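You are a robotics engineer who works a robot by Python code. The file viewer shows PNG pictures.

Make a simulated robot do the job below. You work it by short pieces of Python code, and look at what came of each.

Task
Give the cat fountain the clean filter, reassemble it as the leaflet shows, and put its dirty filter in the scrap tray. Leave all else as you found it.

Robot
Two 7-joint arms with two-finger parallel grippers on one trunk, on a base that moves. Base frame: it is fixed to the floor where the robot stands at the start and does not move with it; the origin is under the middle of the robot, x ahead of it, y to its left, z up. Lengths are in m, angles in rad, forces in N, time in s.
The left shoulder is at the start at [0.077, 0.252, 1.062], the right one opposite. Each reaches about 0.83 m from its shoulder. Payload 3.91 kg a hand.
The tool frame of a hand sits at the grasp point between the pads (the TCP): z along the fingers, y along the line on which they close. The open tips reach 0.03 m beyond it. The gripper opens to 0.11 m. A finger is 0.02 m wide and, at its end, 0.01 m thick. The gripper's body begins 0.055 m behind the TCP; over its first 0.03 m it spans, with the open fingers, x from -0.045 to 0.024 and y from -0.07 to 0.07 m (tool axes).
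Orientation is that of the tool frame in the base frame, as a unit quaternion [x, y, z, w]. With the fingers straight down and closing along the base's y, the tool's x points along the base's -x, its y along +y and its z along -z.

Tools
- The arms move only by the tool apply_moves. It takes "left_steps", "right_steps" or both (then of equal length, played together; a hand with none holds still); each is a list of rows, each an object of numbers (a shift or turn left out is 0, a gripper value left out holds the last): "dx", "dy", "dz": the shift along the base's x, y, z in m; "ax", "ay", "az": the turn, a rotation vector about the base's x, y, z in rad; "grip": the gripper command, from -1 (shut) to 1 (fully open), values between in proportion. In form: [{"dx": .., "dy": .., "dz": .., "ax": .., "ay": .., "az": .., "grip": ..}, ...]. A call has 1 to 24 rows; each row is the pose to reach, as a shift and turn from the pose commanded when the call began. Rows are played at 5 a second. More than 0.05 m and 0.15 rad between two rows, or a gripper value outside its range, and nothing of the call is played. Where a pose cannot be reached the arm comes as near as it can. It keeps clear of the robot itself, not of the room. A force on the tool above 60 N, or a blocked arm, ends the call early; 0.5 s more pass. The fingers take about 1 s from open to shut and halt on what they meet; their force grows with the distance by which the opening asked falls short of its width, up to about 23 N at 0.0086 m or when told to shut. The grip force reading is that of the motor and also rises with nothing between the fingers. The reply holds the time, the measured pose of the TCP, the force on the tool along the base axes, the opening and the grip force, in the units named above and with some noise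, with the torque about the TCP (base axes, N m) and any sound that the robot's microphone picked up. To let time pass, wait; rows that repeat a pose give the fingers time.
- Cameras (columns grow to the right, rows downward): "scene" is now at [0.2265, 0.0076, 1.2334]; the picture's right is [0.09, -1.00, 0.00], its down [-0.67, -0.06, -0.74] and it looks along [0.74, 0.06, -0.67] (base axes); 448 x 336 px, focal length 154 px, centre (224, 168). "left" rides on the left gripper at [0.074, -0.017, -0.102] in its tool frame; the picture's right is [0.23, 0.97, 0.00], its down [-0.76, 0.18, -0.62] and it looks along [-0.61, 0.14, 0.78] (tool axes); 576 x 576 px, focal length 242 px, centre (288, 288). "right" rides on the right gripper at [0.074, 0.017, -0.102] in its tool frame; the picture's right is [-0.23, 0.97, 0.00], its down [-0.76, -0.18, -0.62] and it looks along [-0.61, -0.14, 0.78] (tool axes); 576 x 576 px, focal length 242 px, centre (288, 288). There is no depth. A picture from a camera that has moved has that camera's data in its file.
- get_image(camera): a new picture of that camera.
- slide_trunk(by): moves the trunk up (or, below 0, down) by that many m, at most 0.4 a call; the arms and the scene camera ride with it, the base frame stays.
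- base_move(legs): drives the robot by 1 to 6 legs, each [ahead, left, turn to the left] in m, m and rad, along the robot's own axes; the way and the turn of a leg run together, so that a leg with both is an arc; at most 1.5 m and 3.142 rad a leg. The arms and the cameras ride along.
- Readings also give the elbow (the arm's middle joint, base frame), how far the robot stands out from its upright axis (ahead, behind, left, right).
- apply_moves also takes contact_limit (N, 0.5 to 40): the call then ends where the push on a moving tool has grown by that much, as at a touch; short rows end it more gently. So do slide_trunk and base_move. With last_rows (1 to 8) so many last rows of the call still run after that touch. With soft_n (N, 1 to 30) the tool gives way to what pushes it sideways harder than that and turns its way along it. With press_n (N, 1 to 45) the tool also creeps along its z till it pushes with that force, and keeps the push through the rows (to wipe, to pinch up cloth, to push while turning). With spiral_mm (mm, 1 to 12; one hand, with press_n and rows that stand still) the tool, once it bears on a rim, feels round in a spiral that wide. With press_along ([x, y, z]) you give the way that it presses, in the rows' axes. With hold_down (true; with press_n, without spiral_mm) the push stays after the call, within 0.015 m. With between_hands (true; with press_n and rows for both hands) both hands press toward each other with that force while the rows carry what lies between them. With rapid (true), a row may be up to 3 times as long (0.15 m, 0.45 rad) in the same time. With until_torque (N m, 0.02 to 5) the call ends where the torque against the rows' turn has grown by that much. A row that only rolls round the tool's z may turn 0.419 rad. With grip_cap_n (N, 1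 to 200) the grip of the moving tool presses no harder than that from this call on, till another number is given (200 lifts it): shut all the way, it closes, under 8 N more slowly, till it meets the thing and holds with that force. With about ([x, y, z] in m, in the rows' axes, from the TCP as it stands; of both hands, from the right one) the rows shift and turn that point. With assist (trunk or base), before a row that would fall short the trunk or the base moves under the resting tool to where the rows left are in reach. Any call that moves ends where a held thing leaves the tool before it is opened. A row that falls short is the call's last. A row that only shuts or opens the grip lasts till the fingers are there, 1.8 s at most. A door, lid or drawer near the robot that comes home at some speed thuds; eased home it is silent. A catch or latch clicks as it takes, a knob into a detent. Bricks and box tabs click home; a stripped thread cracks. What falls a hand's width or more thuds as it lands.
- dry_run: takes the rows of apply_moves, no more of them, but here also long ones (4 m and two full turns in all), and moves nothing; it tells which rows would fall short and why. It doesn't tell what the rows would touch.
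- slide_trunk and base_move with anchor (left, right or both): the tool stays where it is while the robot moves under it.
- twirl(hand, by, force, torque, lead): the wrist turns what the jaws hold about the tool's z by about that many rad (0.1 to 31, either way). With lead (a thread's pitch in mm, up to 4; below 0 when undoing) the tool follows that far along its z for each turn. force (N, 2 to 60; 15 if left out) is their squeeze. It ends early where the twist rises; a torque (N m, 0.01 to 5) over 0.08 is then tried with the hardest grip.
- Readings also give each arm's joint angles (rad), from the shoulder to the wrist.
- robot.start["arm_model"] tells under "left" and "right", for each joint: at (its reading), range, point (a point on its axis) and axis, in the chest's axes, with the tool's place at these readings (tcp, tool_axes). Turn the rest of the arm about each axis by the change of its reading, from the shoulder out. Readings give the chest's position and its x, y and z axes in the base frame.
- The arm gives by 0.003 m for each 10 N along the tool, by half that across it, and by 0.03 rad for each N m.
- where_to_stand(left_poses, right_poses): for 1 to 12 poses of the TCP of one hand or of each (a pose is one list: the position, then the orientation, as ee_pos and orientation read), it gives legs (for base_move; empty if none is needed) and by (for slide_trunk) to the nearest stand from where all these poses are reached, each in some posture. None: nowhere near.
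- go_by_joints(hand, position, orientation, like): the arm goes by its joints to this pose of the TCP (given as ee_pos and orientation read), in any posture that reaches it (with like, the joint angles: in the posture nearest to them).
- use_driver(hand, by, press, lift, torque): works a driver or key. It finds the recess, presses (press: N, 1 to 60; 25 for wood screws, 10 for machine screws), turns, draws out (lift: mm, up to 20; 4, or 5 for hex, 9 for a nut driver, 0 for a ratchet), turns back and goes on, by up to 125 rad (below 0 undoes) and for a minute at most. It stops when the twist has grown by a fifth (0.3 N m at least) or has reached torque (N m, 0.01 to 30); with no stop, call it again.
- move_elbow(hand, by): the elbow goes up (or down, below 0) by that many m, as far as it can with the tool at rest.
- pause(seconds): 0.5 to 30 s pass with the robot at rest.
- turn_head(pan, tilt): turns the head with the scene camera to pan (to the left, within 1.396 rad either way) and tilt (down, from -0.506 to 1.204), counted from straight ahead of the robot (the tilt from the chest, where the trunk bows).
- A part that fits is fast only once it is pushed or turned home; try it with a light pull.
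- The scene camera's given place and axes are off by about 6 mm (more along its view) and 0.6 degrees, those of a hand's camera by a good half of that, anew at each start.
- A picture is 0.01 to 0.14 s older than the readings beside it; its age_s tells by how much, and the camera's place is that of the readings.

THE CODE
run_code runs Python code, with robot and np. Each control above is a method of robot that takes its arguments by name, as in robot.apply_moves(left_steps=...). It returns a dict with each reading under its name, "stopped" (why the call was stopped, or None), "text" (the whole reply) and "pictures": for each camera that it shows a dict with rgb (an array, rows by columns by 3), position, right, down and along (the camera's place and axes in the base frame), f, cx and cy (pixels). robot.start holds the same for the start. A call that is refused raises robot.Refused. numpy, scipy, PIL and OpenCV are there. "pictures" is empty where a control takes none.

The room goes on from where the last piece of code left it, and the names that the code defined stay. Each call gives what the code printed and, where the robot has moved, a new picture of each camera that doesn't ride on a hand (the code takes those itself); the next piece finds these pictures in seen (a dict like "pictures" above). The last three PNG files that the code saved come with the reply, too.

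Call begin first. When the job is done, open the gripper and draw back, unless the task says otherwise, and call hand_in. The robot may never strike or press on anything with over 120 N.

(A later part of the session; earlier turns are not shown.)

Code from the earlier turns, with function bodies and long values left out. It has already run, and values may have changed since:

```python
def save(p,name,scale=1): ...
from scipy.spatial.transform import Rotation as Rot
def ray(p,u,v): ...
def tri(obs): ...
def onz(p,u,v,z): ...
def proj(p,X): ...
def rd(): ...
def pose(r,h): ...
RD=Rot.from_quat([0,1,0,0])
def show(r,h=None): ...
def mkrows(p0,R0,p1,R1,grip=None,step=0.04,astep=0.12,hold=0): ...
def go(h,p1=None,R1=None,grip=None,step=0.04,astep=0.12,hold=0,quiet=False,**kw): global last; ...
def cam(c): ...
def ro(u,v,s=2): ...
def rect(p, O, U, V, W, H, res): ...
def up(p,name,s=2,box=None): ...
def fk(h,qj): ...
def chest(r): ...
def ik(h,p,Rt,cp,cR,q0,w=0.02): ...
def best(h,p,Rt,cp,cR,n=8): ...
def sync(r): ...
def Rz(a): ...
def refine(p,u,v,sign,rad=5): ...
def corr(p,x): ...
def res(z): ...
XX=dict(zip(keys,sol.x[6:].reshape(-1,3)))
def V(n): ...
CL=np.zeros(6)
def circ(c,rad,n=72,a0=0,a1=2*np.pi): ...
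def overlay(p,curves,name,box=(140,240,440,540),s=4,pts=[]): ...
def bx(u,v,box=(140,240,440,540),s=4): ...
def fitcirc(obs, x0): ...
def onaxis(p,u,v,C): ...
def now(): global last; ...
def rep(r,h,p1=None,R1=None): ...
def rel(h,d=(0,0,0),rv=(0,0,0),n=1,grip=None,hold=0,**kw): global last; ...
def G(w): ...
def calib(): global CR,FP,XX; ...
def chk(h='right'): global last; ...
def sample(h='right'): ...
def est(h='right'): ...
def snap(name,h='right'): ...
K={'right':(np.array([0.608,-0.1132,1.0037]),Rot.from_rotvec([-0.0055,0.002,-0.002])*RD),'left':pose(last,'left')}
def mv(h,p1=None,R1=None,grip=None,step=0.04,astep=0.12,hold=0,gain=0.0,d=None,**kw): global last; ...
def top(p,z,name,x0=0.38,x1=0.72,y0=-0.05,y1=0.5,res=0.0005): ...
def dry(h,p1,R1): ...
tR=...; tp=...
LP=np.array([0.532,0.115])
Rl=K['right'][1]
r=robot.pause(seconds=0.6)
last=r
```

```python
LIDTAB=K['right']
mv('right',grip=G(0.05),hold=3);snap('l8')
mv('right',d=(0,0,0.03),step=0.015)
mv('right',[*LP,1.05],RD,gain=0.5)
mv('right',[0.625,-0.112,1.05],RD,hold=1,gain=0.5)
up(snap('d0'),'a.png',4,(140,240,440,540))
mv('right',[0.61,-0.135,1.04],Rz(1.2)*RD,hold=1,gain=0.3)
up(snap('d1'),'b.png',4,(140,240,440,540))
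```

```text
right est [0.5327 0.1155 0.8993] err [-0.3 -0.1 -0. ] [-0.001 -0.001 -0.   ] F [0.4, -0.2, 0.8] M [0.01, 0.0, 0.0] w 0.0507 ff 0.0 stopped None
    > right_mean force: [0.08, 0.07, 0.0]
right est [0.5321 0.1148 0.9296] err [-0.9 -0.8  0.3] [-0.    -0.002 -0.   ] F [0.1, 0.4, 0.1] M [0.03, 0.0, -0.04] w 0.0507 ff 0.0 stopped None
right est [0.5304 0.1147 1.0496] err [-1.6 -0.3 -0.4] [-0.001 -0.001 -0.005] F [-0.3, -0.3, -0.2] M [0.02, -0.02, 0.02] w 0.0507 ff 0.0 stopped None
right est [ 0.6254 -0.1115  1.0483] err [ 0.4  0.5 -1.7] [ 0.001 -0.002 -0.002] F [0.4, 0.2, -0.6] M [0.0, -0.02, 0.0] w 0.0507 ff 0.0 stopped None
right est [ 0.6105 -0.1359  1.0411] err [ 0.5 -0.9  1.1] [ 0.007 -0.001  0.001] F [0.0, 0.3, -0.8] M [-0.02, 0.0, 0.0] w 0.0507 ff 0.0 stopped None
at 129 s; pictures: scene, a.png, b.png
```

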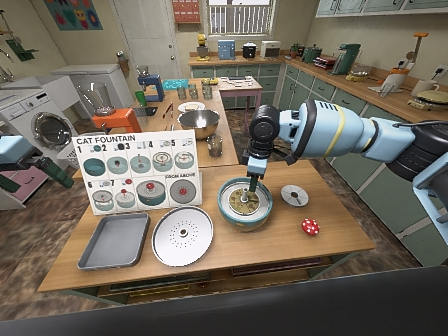

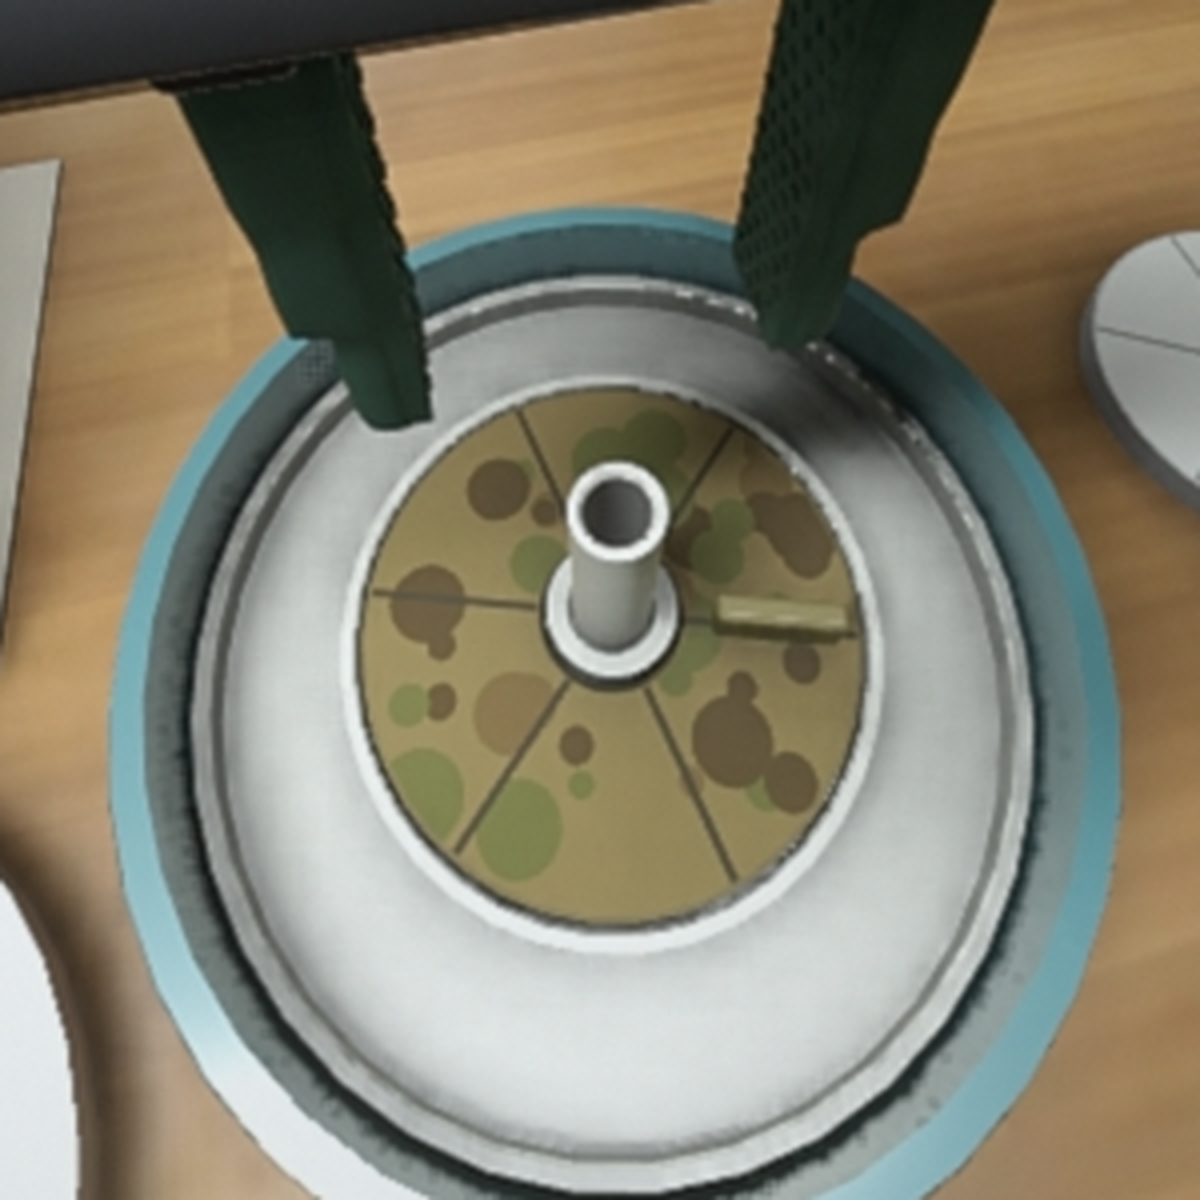

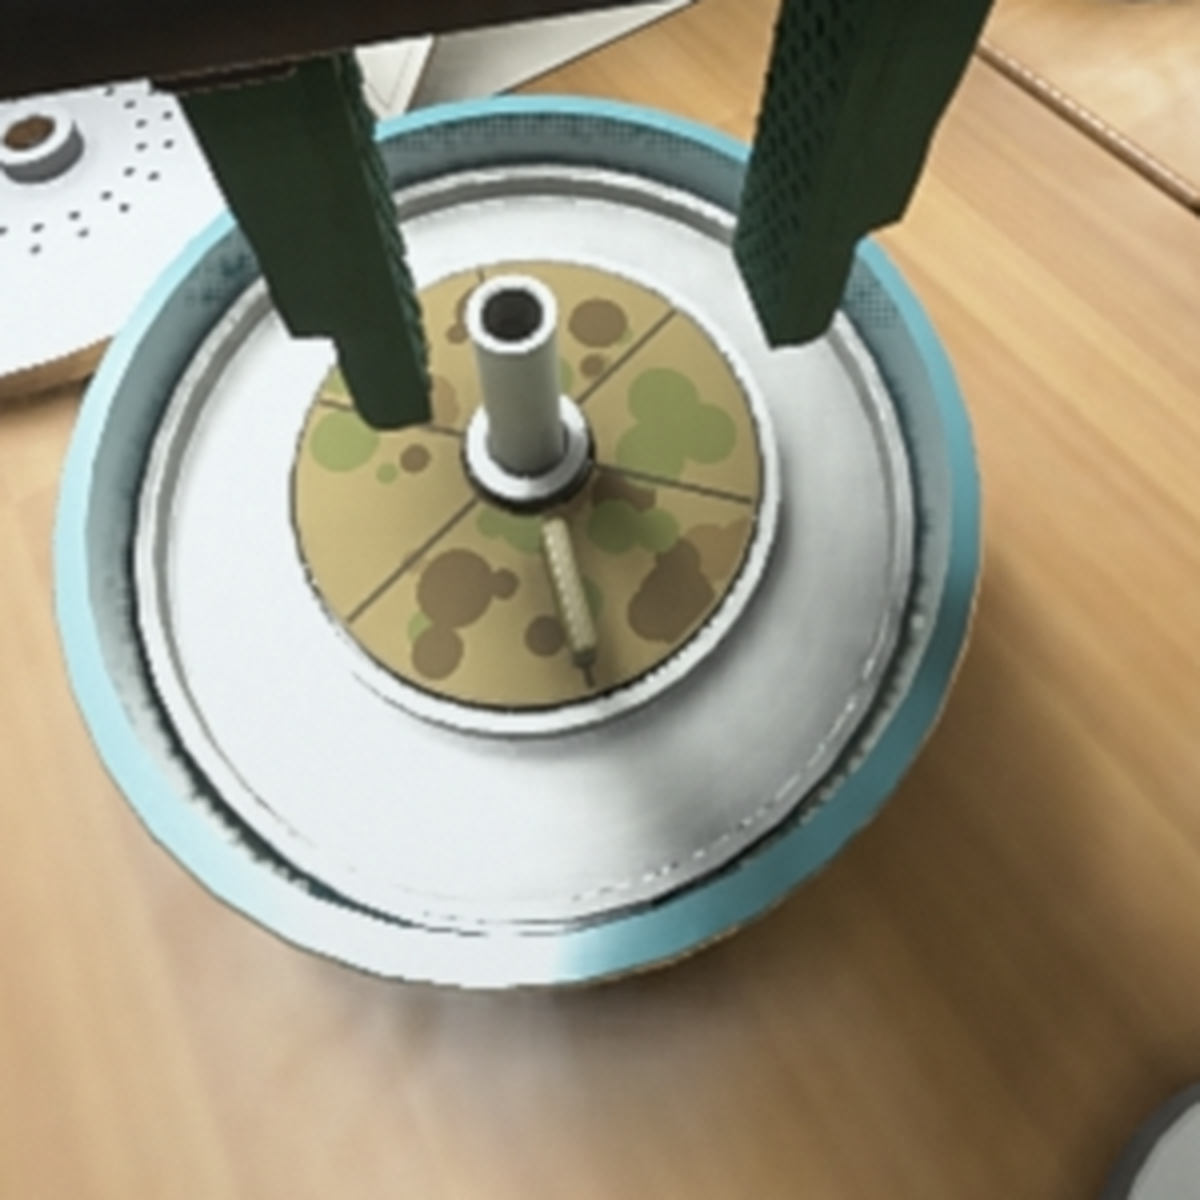

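```python
D={}
for n,a,b in [('t0',(857,635),(591,686)),('t1',(736,881),(349,623)),('t2',(457,852),(320,402)),('t3',(374,593),(481,270)),('t4',(519,410),(675,311)),('t5',(733,429),(752,500)),('blob',(577,745),(414,458)),('blob2',(582,785),(387,473)),('tabi',(722,608),(553,523)),('tabo',(848,619),(584,649)),('tube',(618,511),(512,314)),('collar',(612,619),(527,447))]:
    D[n],e=tri([(V('d0'),*bx(*a)),(V('d1'),*bx(*b))]);print(n,D[n],np.round(e,4))
FC=np.mean([D['t%d'%i] for i in range(6)],0);print(FC)
print('clean tab', tri([(V('c0'),*ro(599,826)),(V('c2'),*ro(485,819)),(V('c3'),*ro(574,848))]),tri([(V('c0'),*ro(616,906)),(V('c2'),*ro(414,841)),(V('c3'),*ro(610,925))]))
for k in range(6): print(XX['s%d'%k])
top(V('d0'),FC[2],'a.png',0.53,0.69,-0.19,-0.03,0.00016)
top(V('c0'),0.8717,'b.png',0.57,0.73,-0.42,-0.26,0.00016);
```

```text
t0 [ 0.5916 -0.1625  0.9272] [0.0001 0.0001]
t1 [ 0.556  -0.1232  0.9261] [0.0001 0.0001]
t2 [ 0.5723 -0.0723  0.9271] [0. 0.]
t3 [ 0.6242 -0.0611  0.9279] [0.0003 0.0003]
t4 [ 0.6604 -0.1006  0.9273] [0.0001 0.0001]
t5 [ 0.6435 -0.1513  0.9279] [0.0003 0.0003]
blob [ 0.5846 -0.0987  0.9279] [0. 0.]
blob2 [ 0.5777 -0.0981  0.9273] [0. 0.]
tabi [ 0.6012 -0.1336  0.9382] [0.0004 0.0004]
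tabo [ 0.5928 -0.1584  0.9388] [0.0002 0.0002]
tube [ 0.6081 -0.1119  0.9873] [0.0001 0.0001]
collar [ 0.6074 -0.1113  0.9276] [0.0007 0.0007]
[ 0.608  -0.1118  0.9273]
clean tab (array([ 0.6237, -0.3418,  0.8827]), [0.0011248462708548128, 0.00014463489588022874, 0.0012085053678561777]) (array([ 0.597 , -0.3414,  0.8815]), [0.0009993723897916338, 0.0005346727101360776, 0.0006905214431492992])
[ 0.5925 -0.3415  0.872 ]
[ 0.6997 -0.3402  0.8719]
[ 0.6741 -0.3868  0.8719]
[ 0.6203 -0.3879  0.8719]
[ 0.6728 -0.2942  0.8713]
[ 0.6192 -0.295   0.8712]
at 129 s; pictures: a.png, b.png
```

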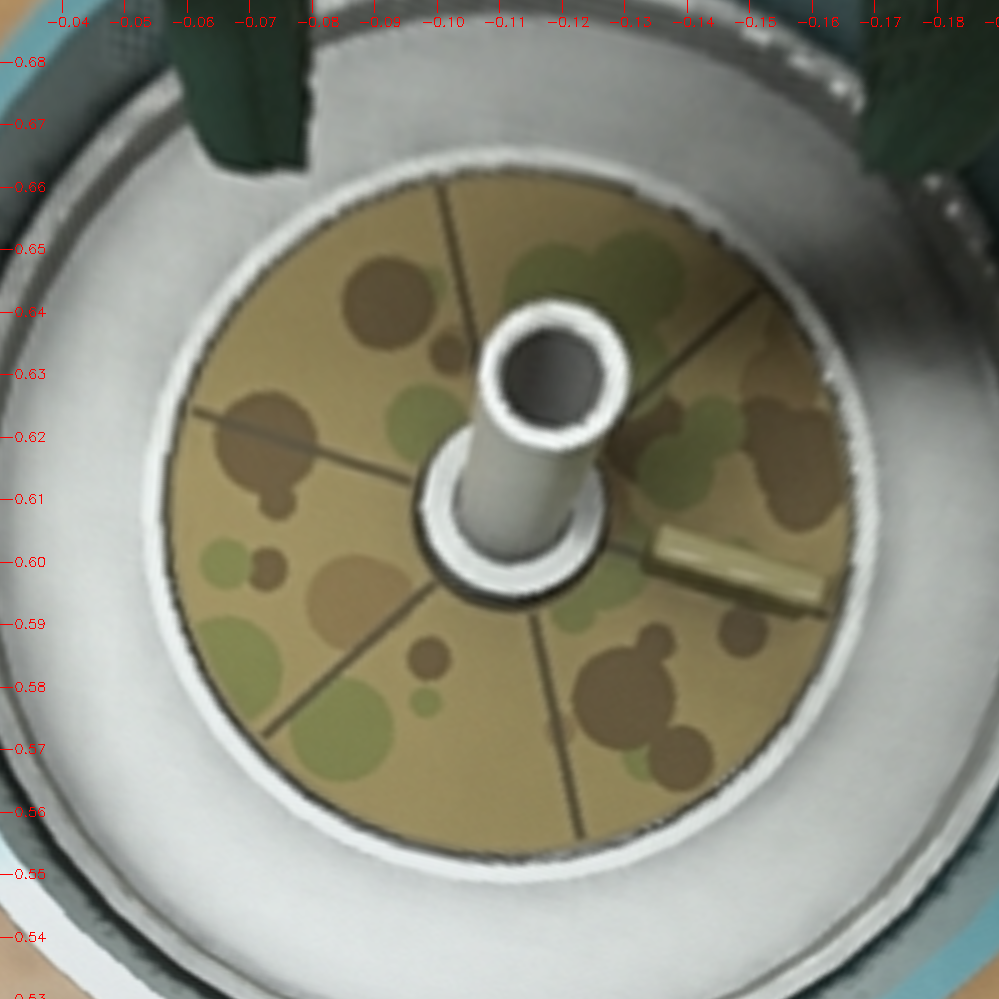

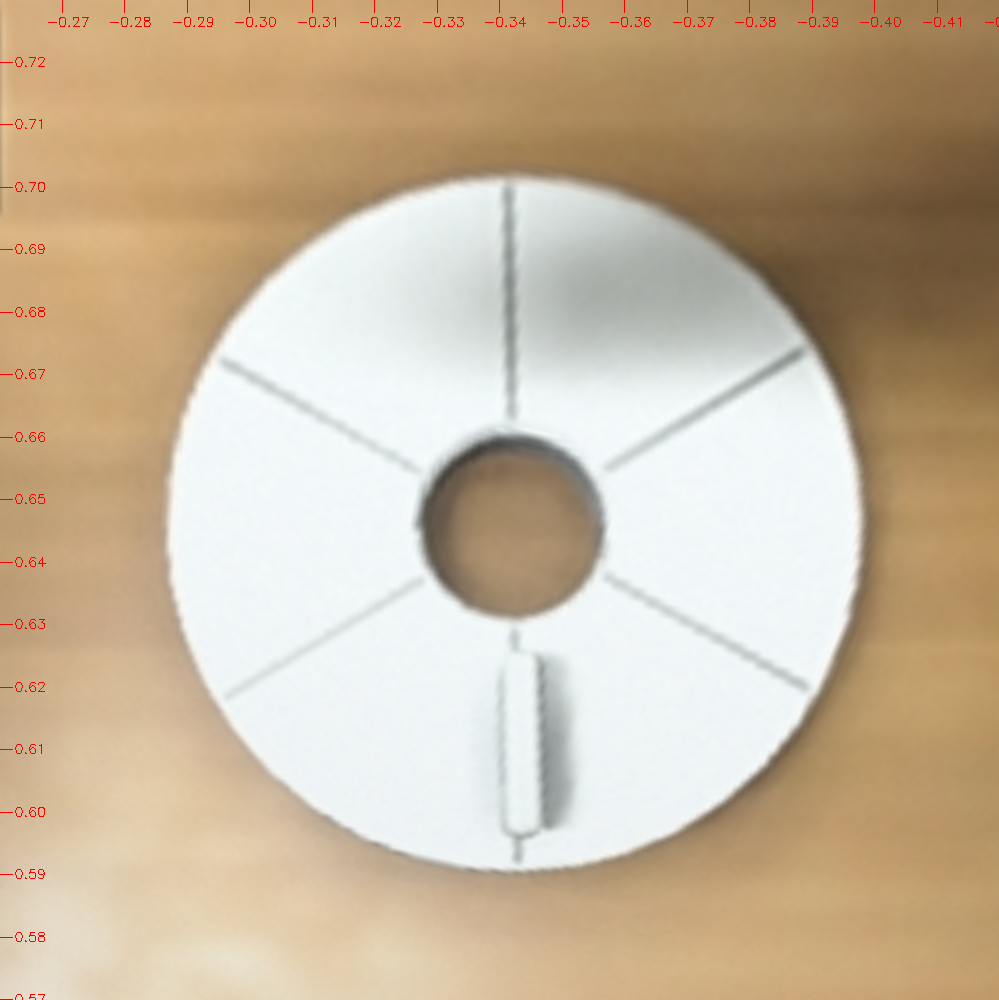

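```python
cp,cR=chest(last)
ang=np.arctan2(*(D['t0']-D['t3'])[[1,0]]);yawD=ang+np.pi;print(np.degrees(ang),yawD)
TD=FC[:2]+0.036*np.array([np.cos(ang),np.sin(ang)]);print(TD)
for h,p,yw in [('left',[*TD,0.957],yawD),('left',[*TD,1.04],yawD),('left',[*TD,0.957],yawD-np.pi),('right',[0.535,0.30,0.91],1.57),('right',[0.52,0.29,1.0],1.3)]:
    x,e,m=ik(h,p,Rz(yw)*RD,cp,cR,np.array(last[h+'_joint angles']));print(h,p,yw,x,round(e,4),round(m,2))
print(robot.where_to_stand(right_poses=[[0.535,0.30,z]+list((Rz(1.3)*RD).as_quat()) for z in (0.905,1.0)])['text'])
for z in (0,0.3): print(onz(V('f1'),*ro(60,655),z),onz(V('f1'),*ro(0,690),z))
```

```text
-107.82706074103638 1.2596554209107915
[ 0.597  -0.1461]
left [np.float64(0.5969760358069778), np.float64(-0.14609177266346554), 0.957] 1.2596554209107915 [ 1.7551 -0.2523 -1.6979  1.04   -1.5966  1.4356 -0.58  ] 0.0002 0.15
left [np.float64(0.5969760358069778), np.float64(-0.14609177266346554), 1.04] 1.2596554209107915 [ 1.9491 -0.2429 -1.693   1.0754 -1.4147  1.4891 -0.5738] 0.0002 0.16
left [np.float64(0.5969760358069778), np.float64(-0.14609177266346554), 0.957] -1.8819372326790016 [ 2.1462 -0.2401 -2.1533  1.6034 -1.5711  0.8788 -3.002 ] 1.1456 0.0
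right [0.535, 0.3, 0.91] 1.57 [ 1.5118 -0.4014 -1.5706  1.0494  1.223  -1.3896 -0.1135] 0.8126 0.0
right [0.52, 0.29, 1.0] 1.3 [ 1.7505 -0.4014 -1.5707  1.1311  1.4611 -1.4477  0.2311] 0.6778 0.0
legs: [[-0.075, 0.15, 0.0], [0.0, 0.0, 0.262]]
by: -0.1
[0.0275 1.3239 0.    ] [-0.112   1.3128  0.    ]
[0.1603 0.9476 0.3   ] [0.0553 0.9393 0.3   ]
at 129 s; pictures: scene
```

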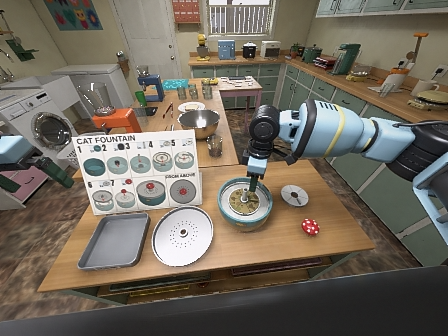

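```python
tp,tR=[0.60,-0.40,1.10],Rz(1.2)*Rot.from_rotvec([0,-0.6,0])*RD
if dry('right',tp,tR): mv('right',tp,tR)
RT=Rz(yawD)*RD
tp=[0.56,0.15,1.10];tR=Rz(0.6)*RD
if dry('left',tp,tR):
    mv('left',tp,tR,grip=G(0.03))
    tp=[*TD,1.04]
    if dry('left',tp,RT): mv('left',tp,RT,hold=2,gain=0.5)
print(last['left_joint angles'])
p=snap('o12','left')
overlay(V('o12'),[circ(FC,0.0555)],'a.png',box=(140,220,440,520),pts=[D[k] for k in D])
up(snap('d2'),'b.png',2)
```

```text
every row is in reach
right est [ 0.5991 -0.3988  1.1011] err [-0.9  1.2  1.1] [0.003 0.001 0.003] F [0.2, -0.8, 0.1] M [0.02, -0.01, 0.0] w 0.0507 ff 0.0 stopped None
every row is in reach
left est [0.5564 0.1515 1.0973] err [-3.6  1.5 -2.7] [ 0.009 -0.001  0.003] F [0.6, -0.1, 0.2] M [-0.02, 0.02, -0.01] w 0.0297 ff 0.0 stopped None
every row is in reach
left est [ 0.5927 -0.1455  1.0374] err [-4.3  0.6 -2.6] [0.003 0.002 0.   ] F [-0.4, 0.0, -0.5] M [-0.02, 0.01, -0.04] w 0.0297 ff 0.0 stopped None
    > left_mean force: [0.62, -0.62, 0.22]
[1.817, -0.239, -1.506, 1.086, -1.63, 1.625, -0.559]
at 136 s; pictures: scene, a.png, b.png
```

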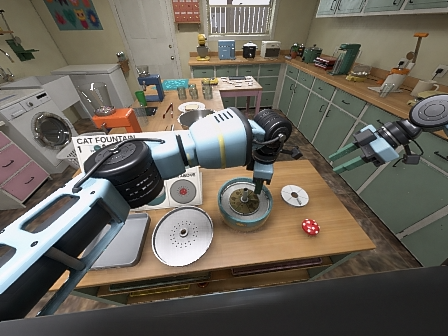

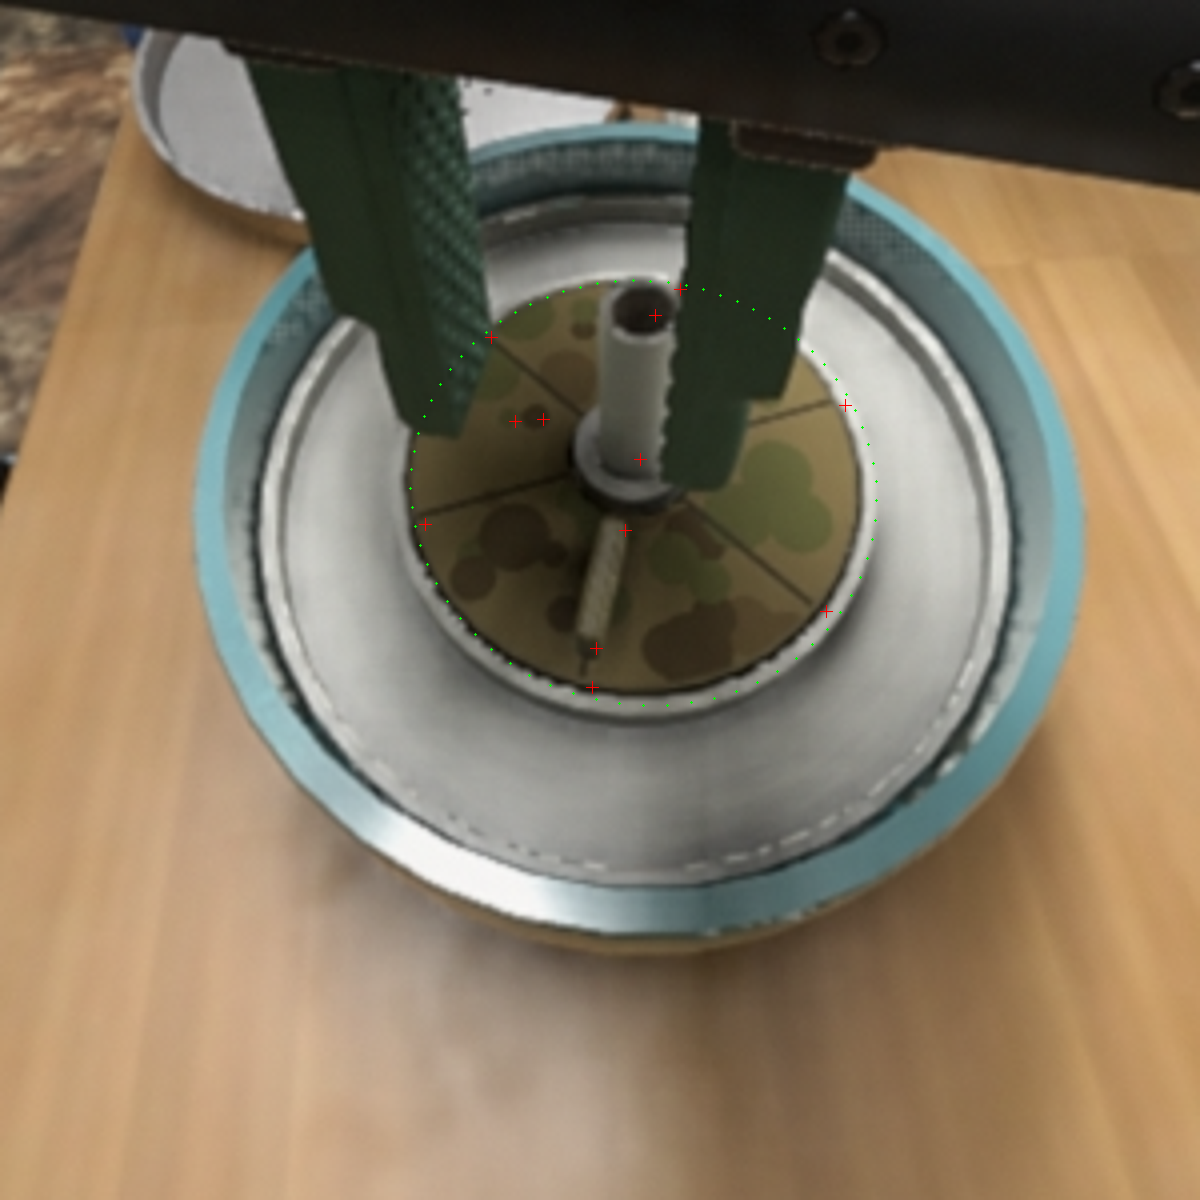

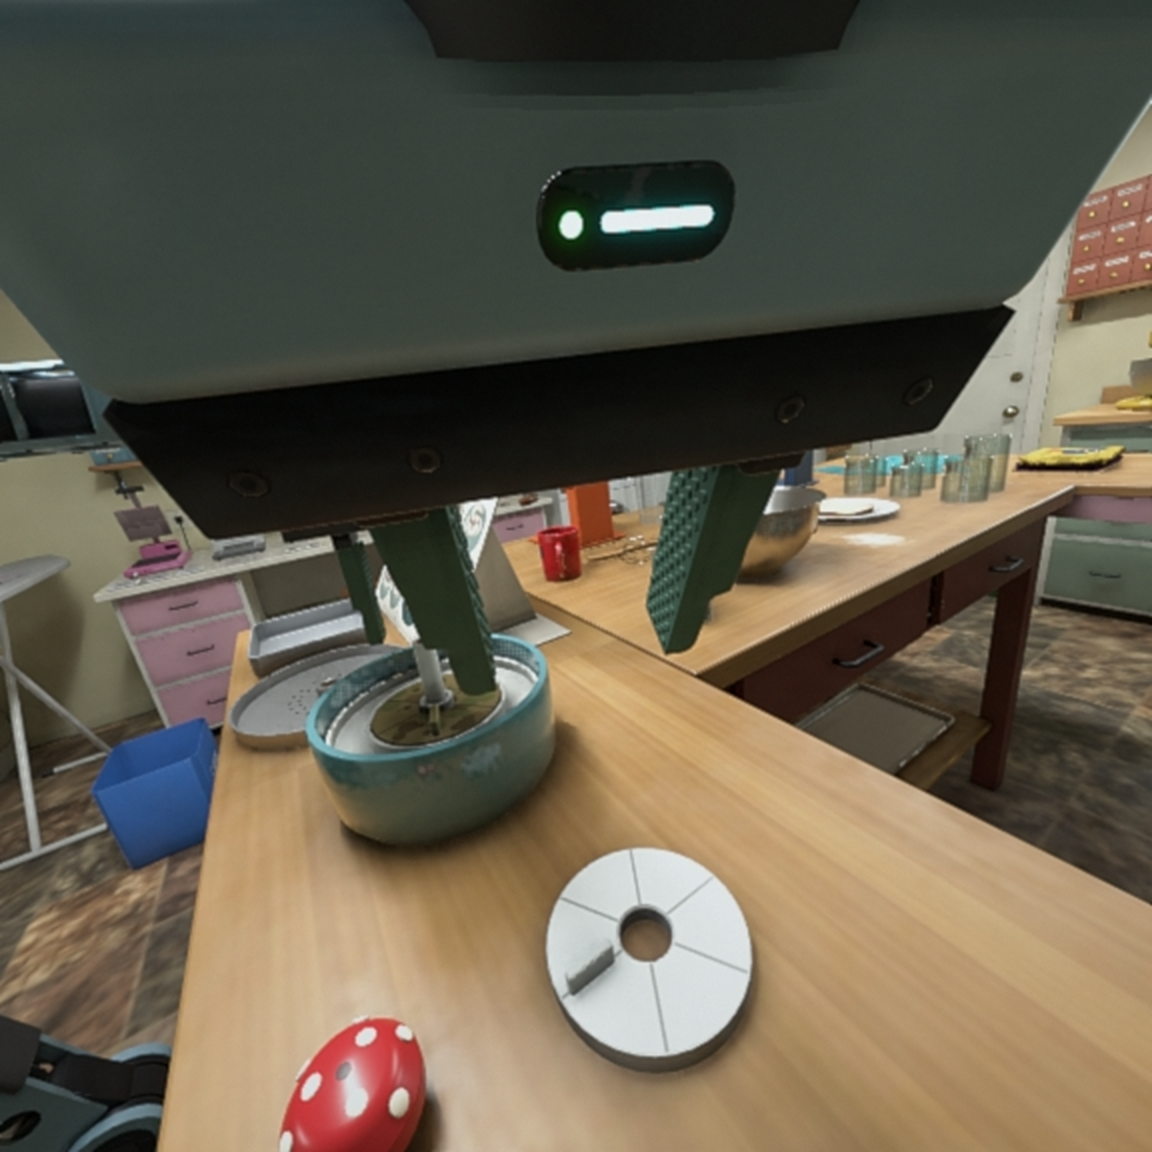

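```python
K['left']=(np.array([0.5933,-0.1452,1.0375]),K['left'][1])
mv('left',[*TD,0.974],RT,step=0.012,hold=2,grip=G(0.022),contact_limit=4)
p=snap('o13','left');up(p,'a.png',6,(190,220,390,420))
p=snap('d3');up(p,'b.png',6,(130,250,330,450))
```

```text
left est [ 0.5964 -0.1444  0.9728] err [-0.6  1.7 -1.2] [ 0.003  0.002 -0.003] F [0.2, 0.7, -0.3] M [0.02, 0.02, 0.01] w 0.0216 ff 0.1 stopped None
    > left_mean force: [-0.34, 0.05, 0.03]
at 139 s; pictures: scene, a.png, b.png
```

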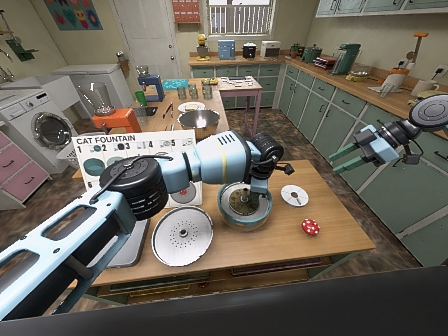

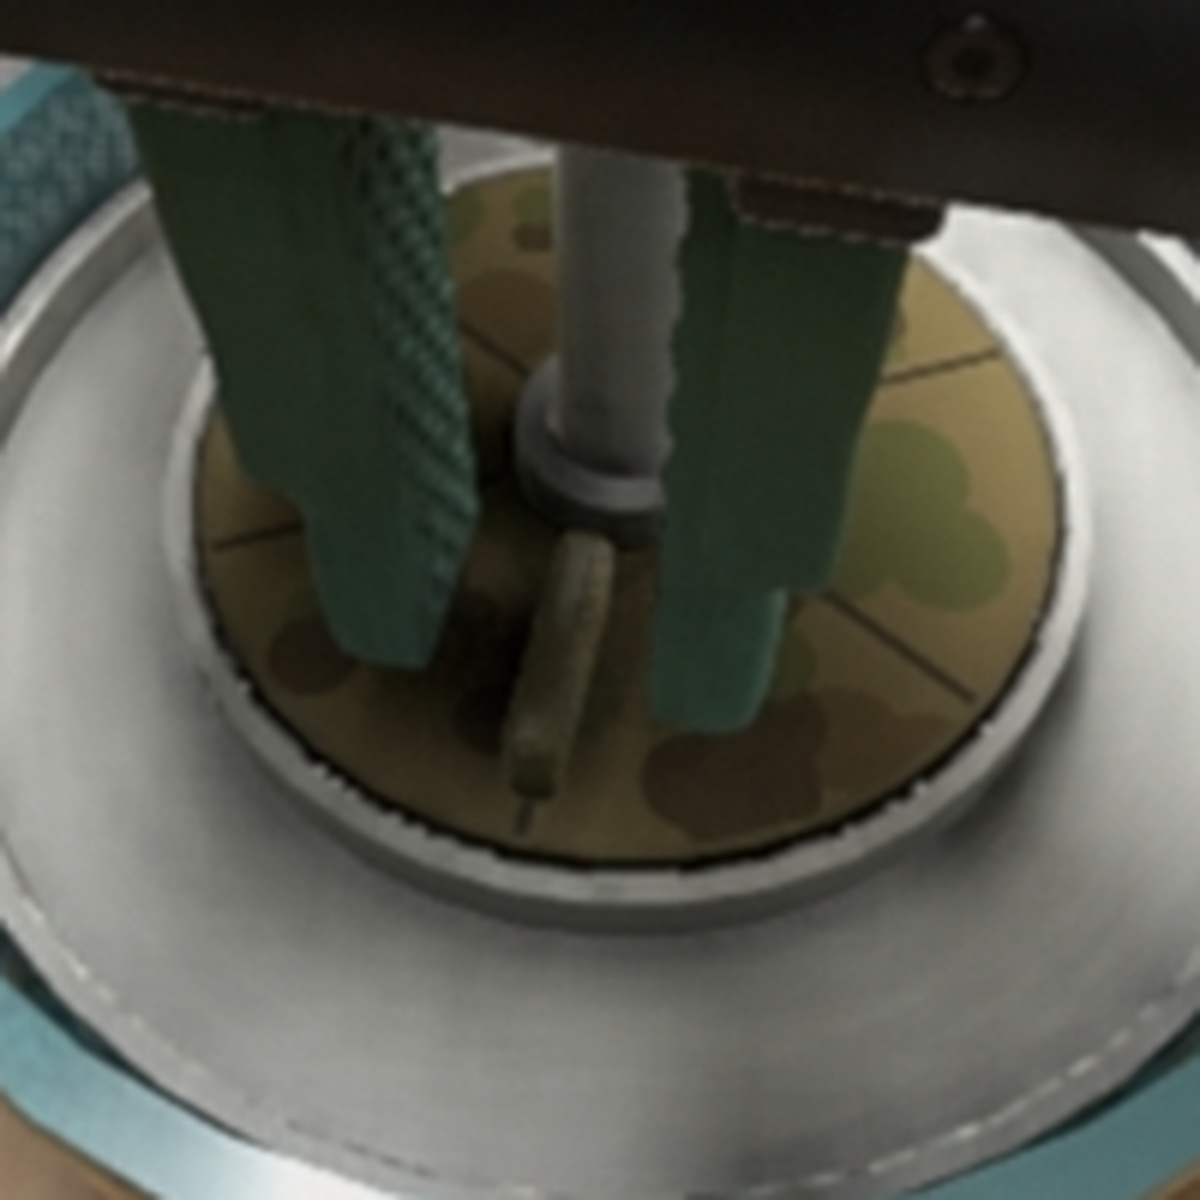

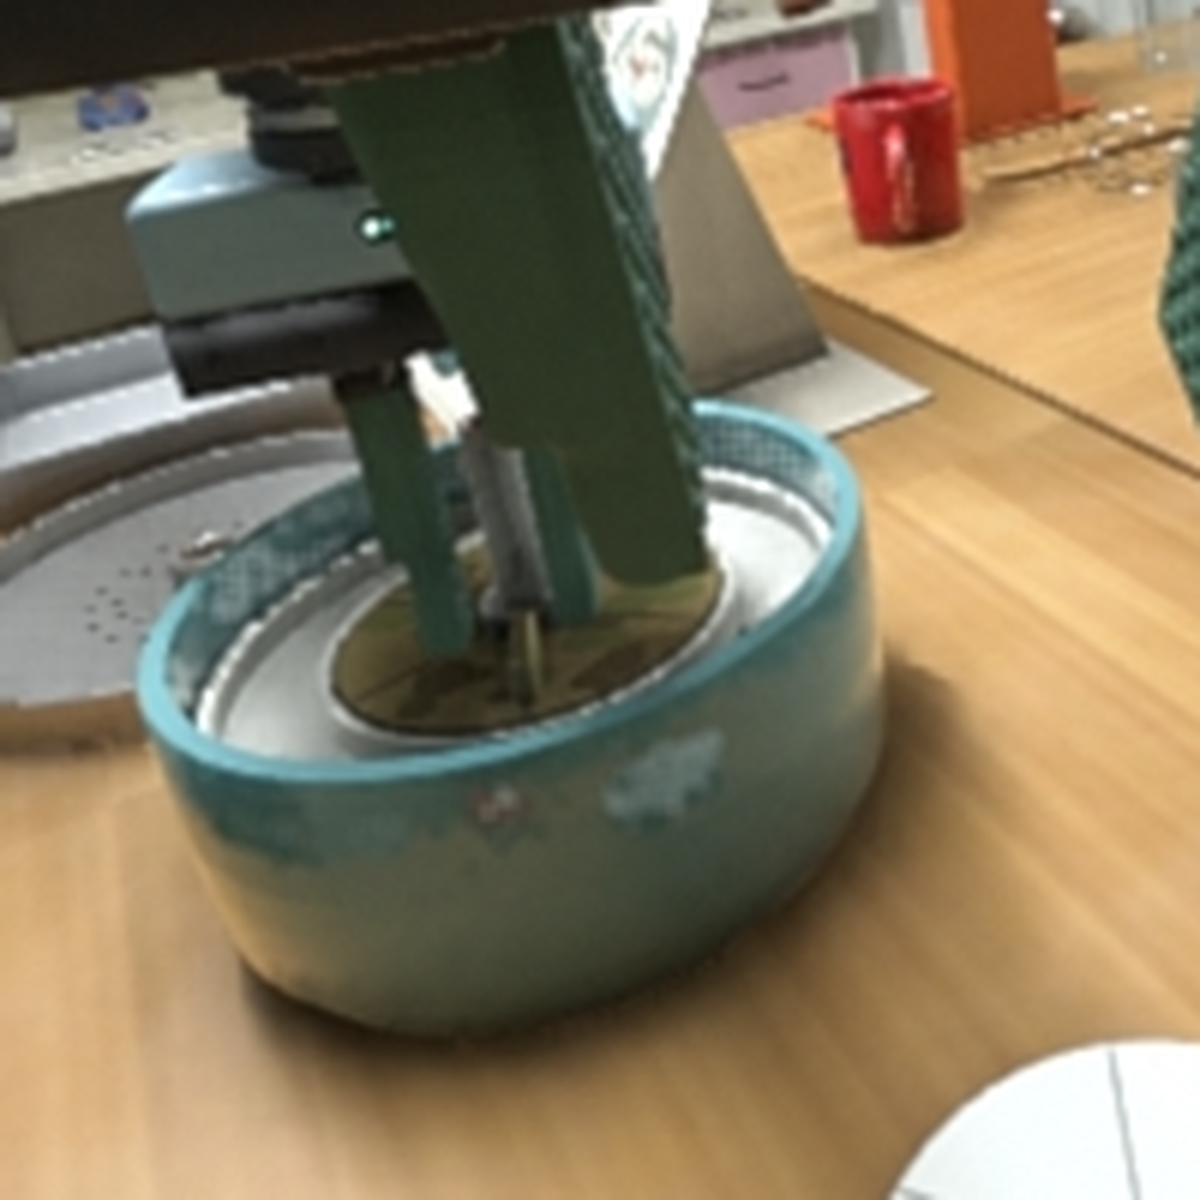

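```python
r=mv('left',d=(0,0,-0.021),step=0.0012,contact_limit=2.0)
mv('left',d=(0,0,0.001),hold=1)
mv('left',grip=G(0.012),hold=2)
p=snap('o14','left');up(p,'a.png',6,(190,220,390,420))
```

```text
left est [ 0.5965 -0.1472  0.9549] err [-0.5 -1.1  1.9] [0.003 0.002 0.   ] F [-0.1, -0.3, 1.0] M [0.01, -0.01, 0.02] w 0.0216 ff 0.0 stopped stopped in row 17 (left hand): the force on the tool changed by as much as was asked; the commanded pose now lies on the row's line, as far along as the tool got
    > stopped in row 17 (left hand): the force on the tool changed by as much as was asked; the commanded pose now lies on the row's line, as far along as the tool got
left est [ 0.5972 -0.1456  0.9564] err [0.7 1.6 0.5] [-0.     0.    -0.003] F [-0.9, 0.3, -0.2] M [0.01, -0.02, -0.02] w 0.0216 ff 0.0 stopped None
left est [ 0.5972 -0.1455  0.9565] err [0.7 1.7 0.6] [-0.     0.    -0.003] F [0.5, -0.3, 0.6] M [0.0, 0.0, 0.03] w 0.0118 ff 0.1 stopped None
    > left_mean force: [0.02, 0.04, 0.14]
at 144 s; pictures: scene, a.png
```

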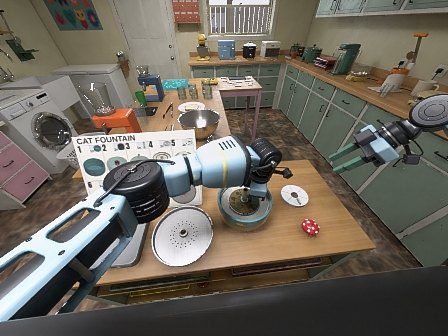

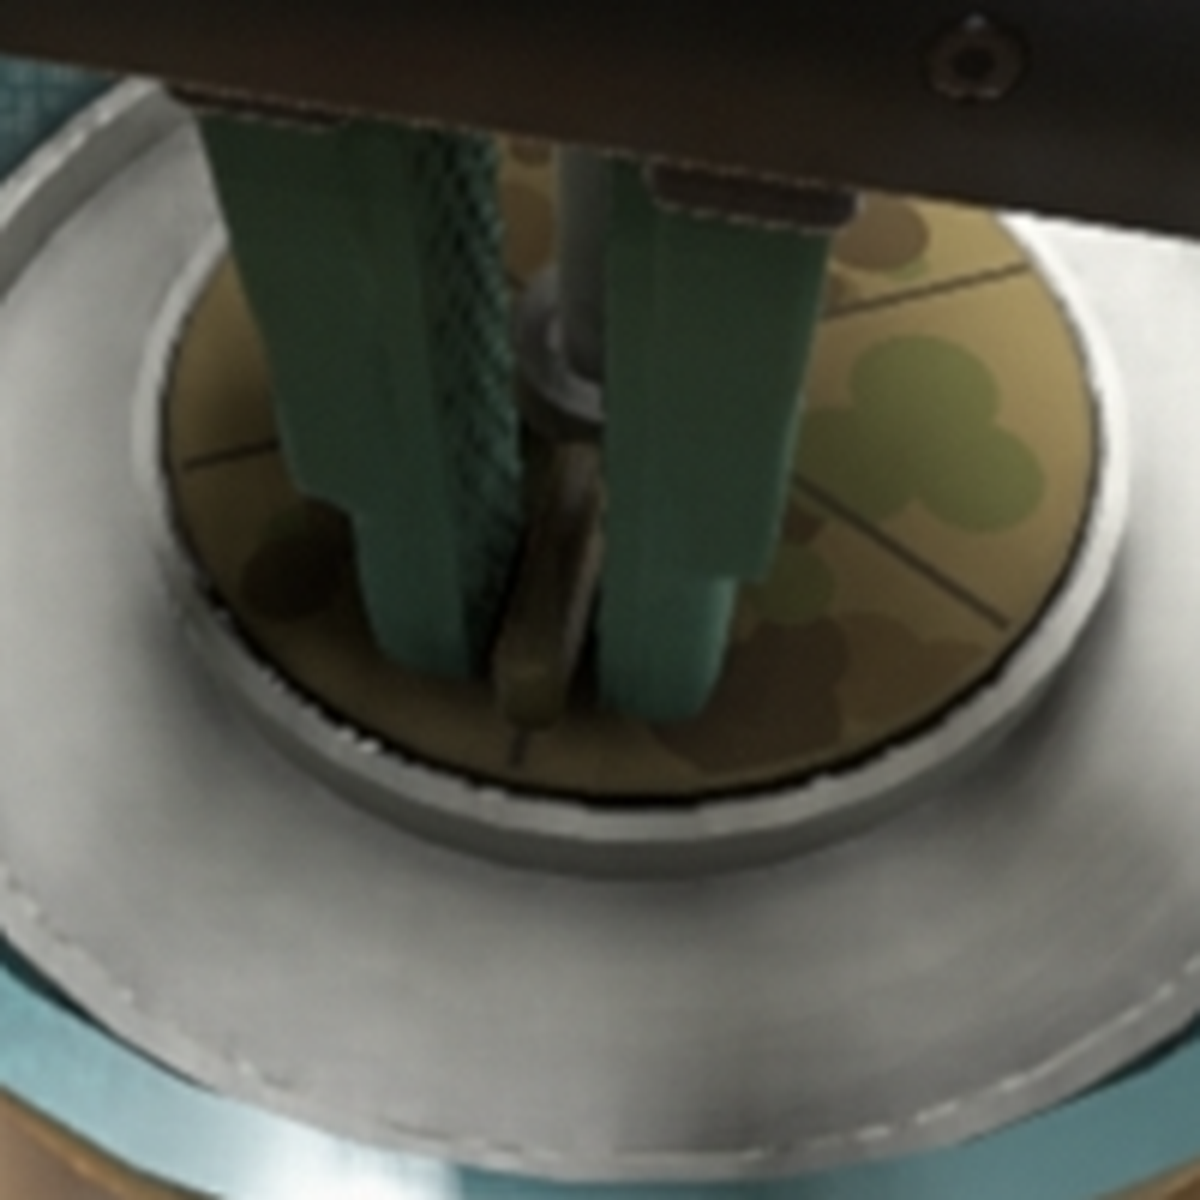

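```python
mv('left',grip=-1,hold=4)
p=snap('o15','left')
mv('left',d=(0,0,0.016),step=0.002,hold=3,contact_limit=5)
p=snap('o16','left');up(p,'a.png',4,(140,200,440,500))
p=snap('d4');up(p,'b.png',6,(130,250,330,450))
```

```text
left est [ 0.5971 -0.1456  0.9564] err [0.6 1.6 0.5] [-0.     0.    -0.003] F [0.0, -0.1, 0.1] M [-0.02, 0.0, 0.01] w 0.0049 ff 23.0 stopped None
    > left_mean force: [-0.19, 0.04, 0.3]
left est [ 0.599  -0.1459  0.9722] err [2.5 1.3 0.3] [0. 0. 0.] F [0.9, 0.5, -1.1] M [-0.07, -0.01, -0.01] w 0.0049 ff 22.9 stopped None
    > left_mean force: [0.17, 0.16, -0.56]
at 148 s; pictures: scene, a.png, b.png
```

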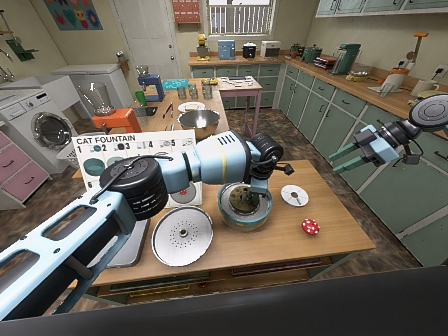

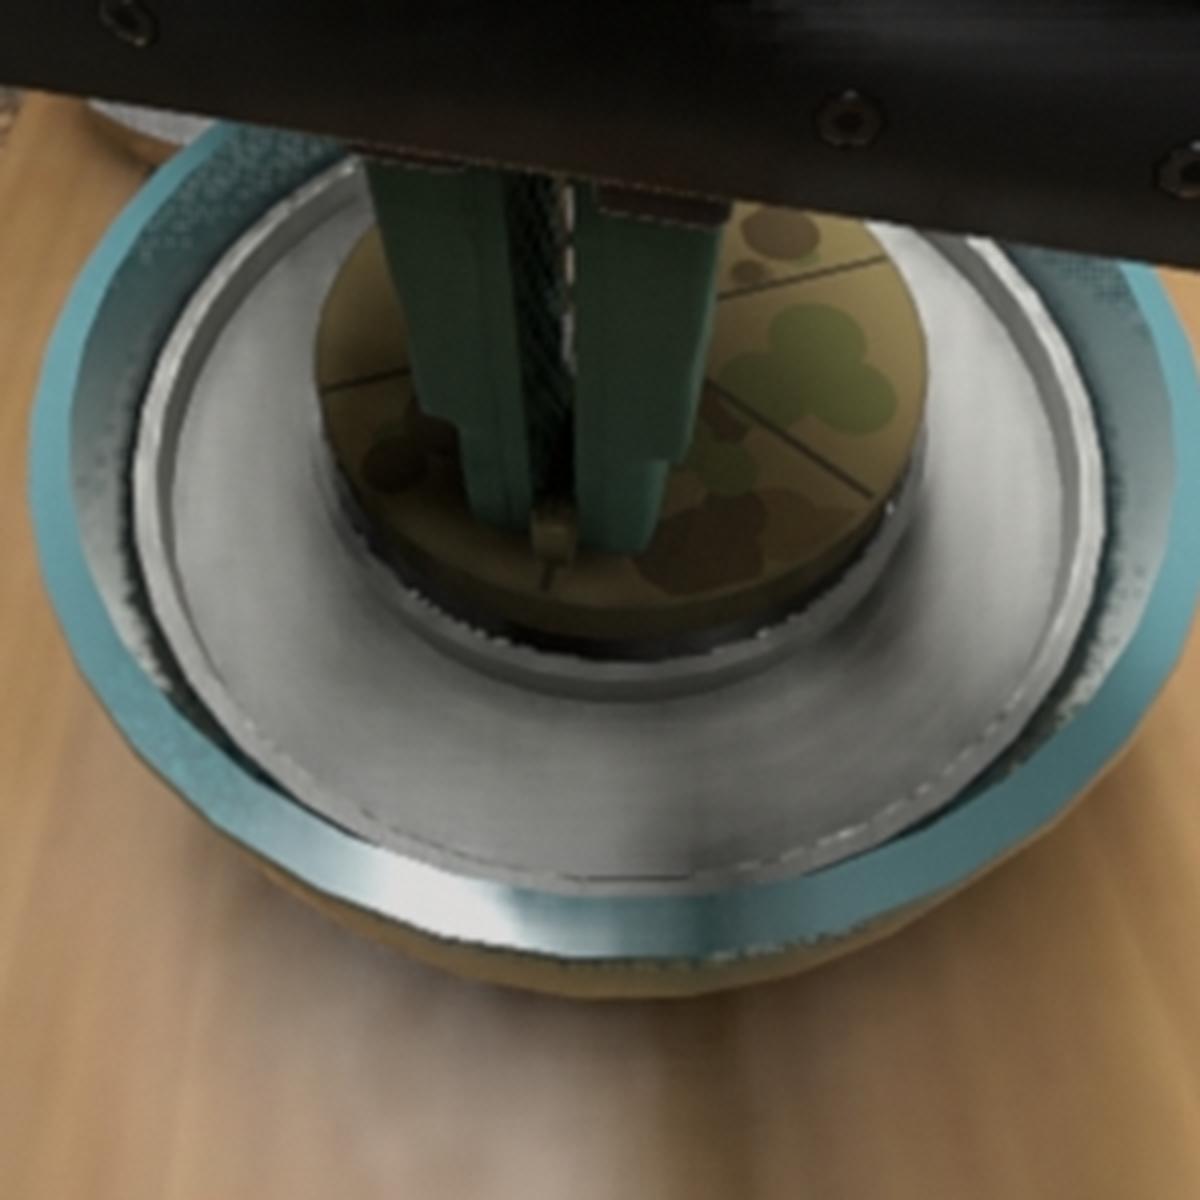

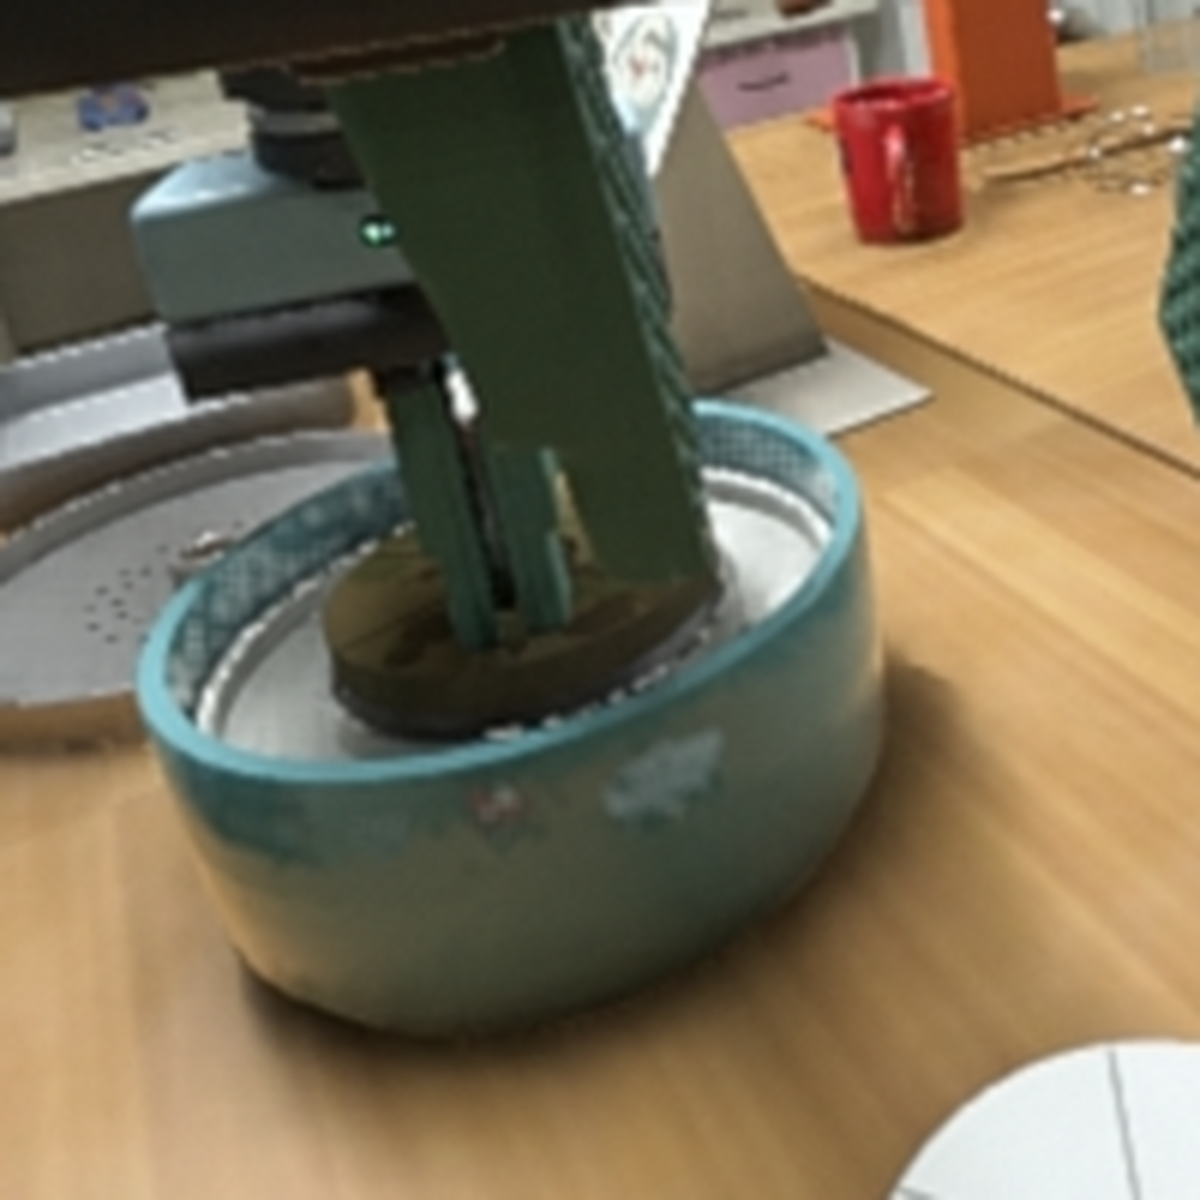

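```python
r=mv('left',d=(0,0,0.085),step=0.005,hold=1,contact_limit=4)
p=snap('d5');up(p,'b.png',4,(90,200,390,500))
assert not r['stopped']
yw=0.3;TT=np.array([0.536,0.335])-0.036*np.array([np.cos(yw),np.sin(yw)])
if dry('left',[*TT,1.05],Rz(yw)*RD):
    mv('left',[*TT,1.05],Rz(yw)*RD,step=0.025)
    if dry('left',[*TT,0.9],Rz(yw)*RD):
        mv('left',[*TT,0.95],Rz(yw)*RD,step=0.02,hold=2)
up(snap('o17','left'),'a.png',2)
```

```text
left est [ 0.597  -0.1461  1.0565] err [ 0.5  1.1 -0.4] [0. 0. 0.] F [0.1, 0.0, 0.3] M [0.0, -0.02, -0.04] w 0.0049 ff 22.9 stopped None
every row is in reach
left est [0.5025 0.3242 1.0511] err [ 0.9 -0.2  1.1] [-0.001 -0.004  0.003] F [0.3, 0.0, -0.2] M [0.01, 0.0, 0.01] w 0.0049 ff 22.8 stopped None
every row is in reach
left est [0.5017 0.3266 0.9497] err [ 0.1  2.2 -0.3] [-0.001 -0.004  0.003] F [-0.5, -0.3, 0.2] M [-0.04, 0.03, 0.0] w 0.0049 ff 23.1 stopped None
    > left_mean force: [0.3, 0.44, -0.72]
at 158 s; pictures: scene, b.png, a.png
```

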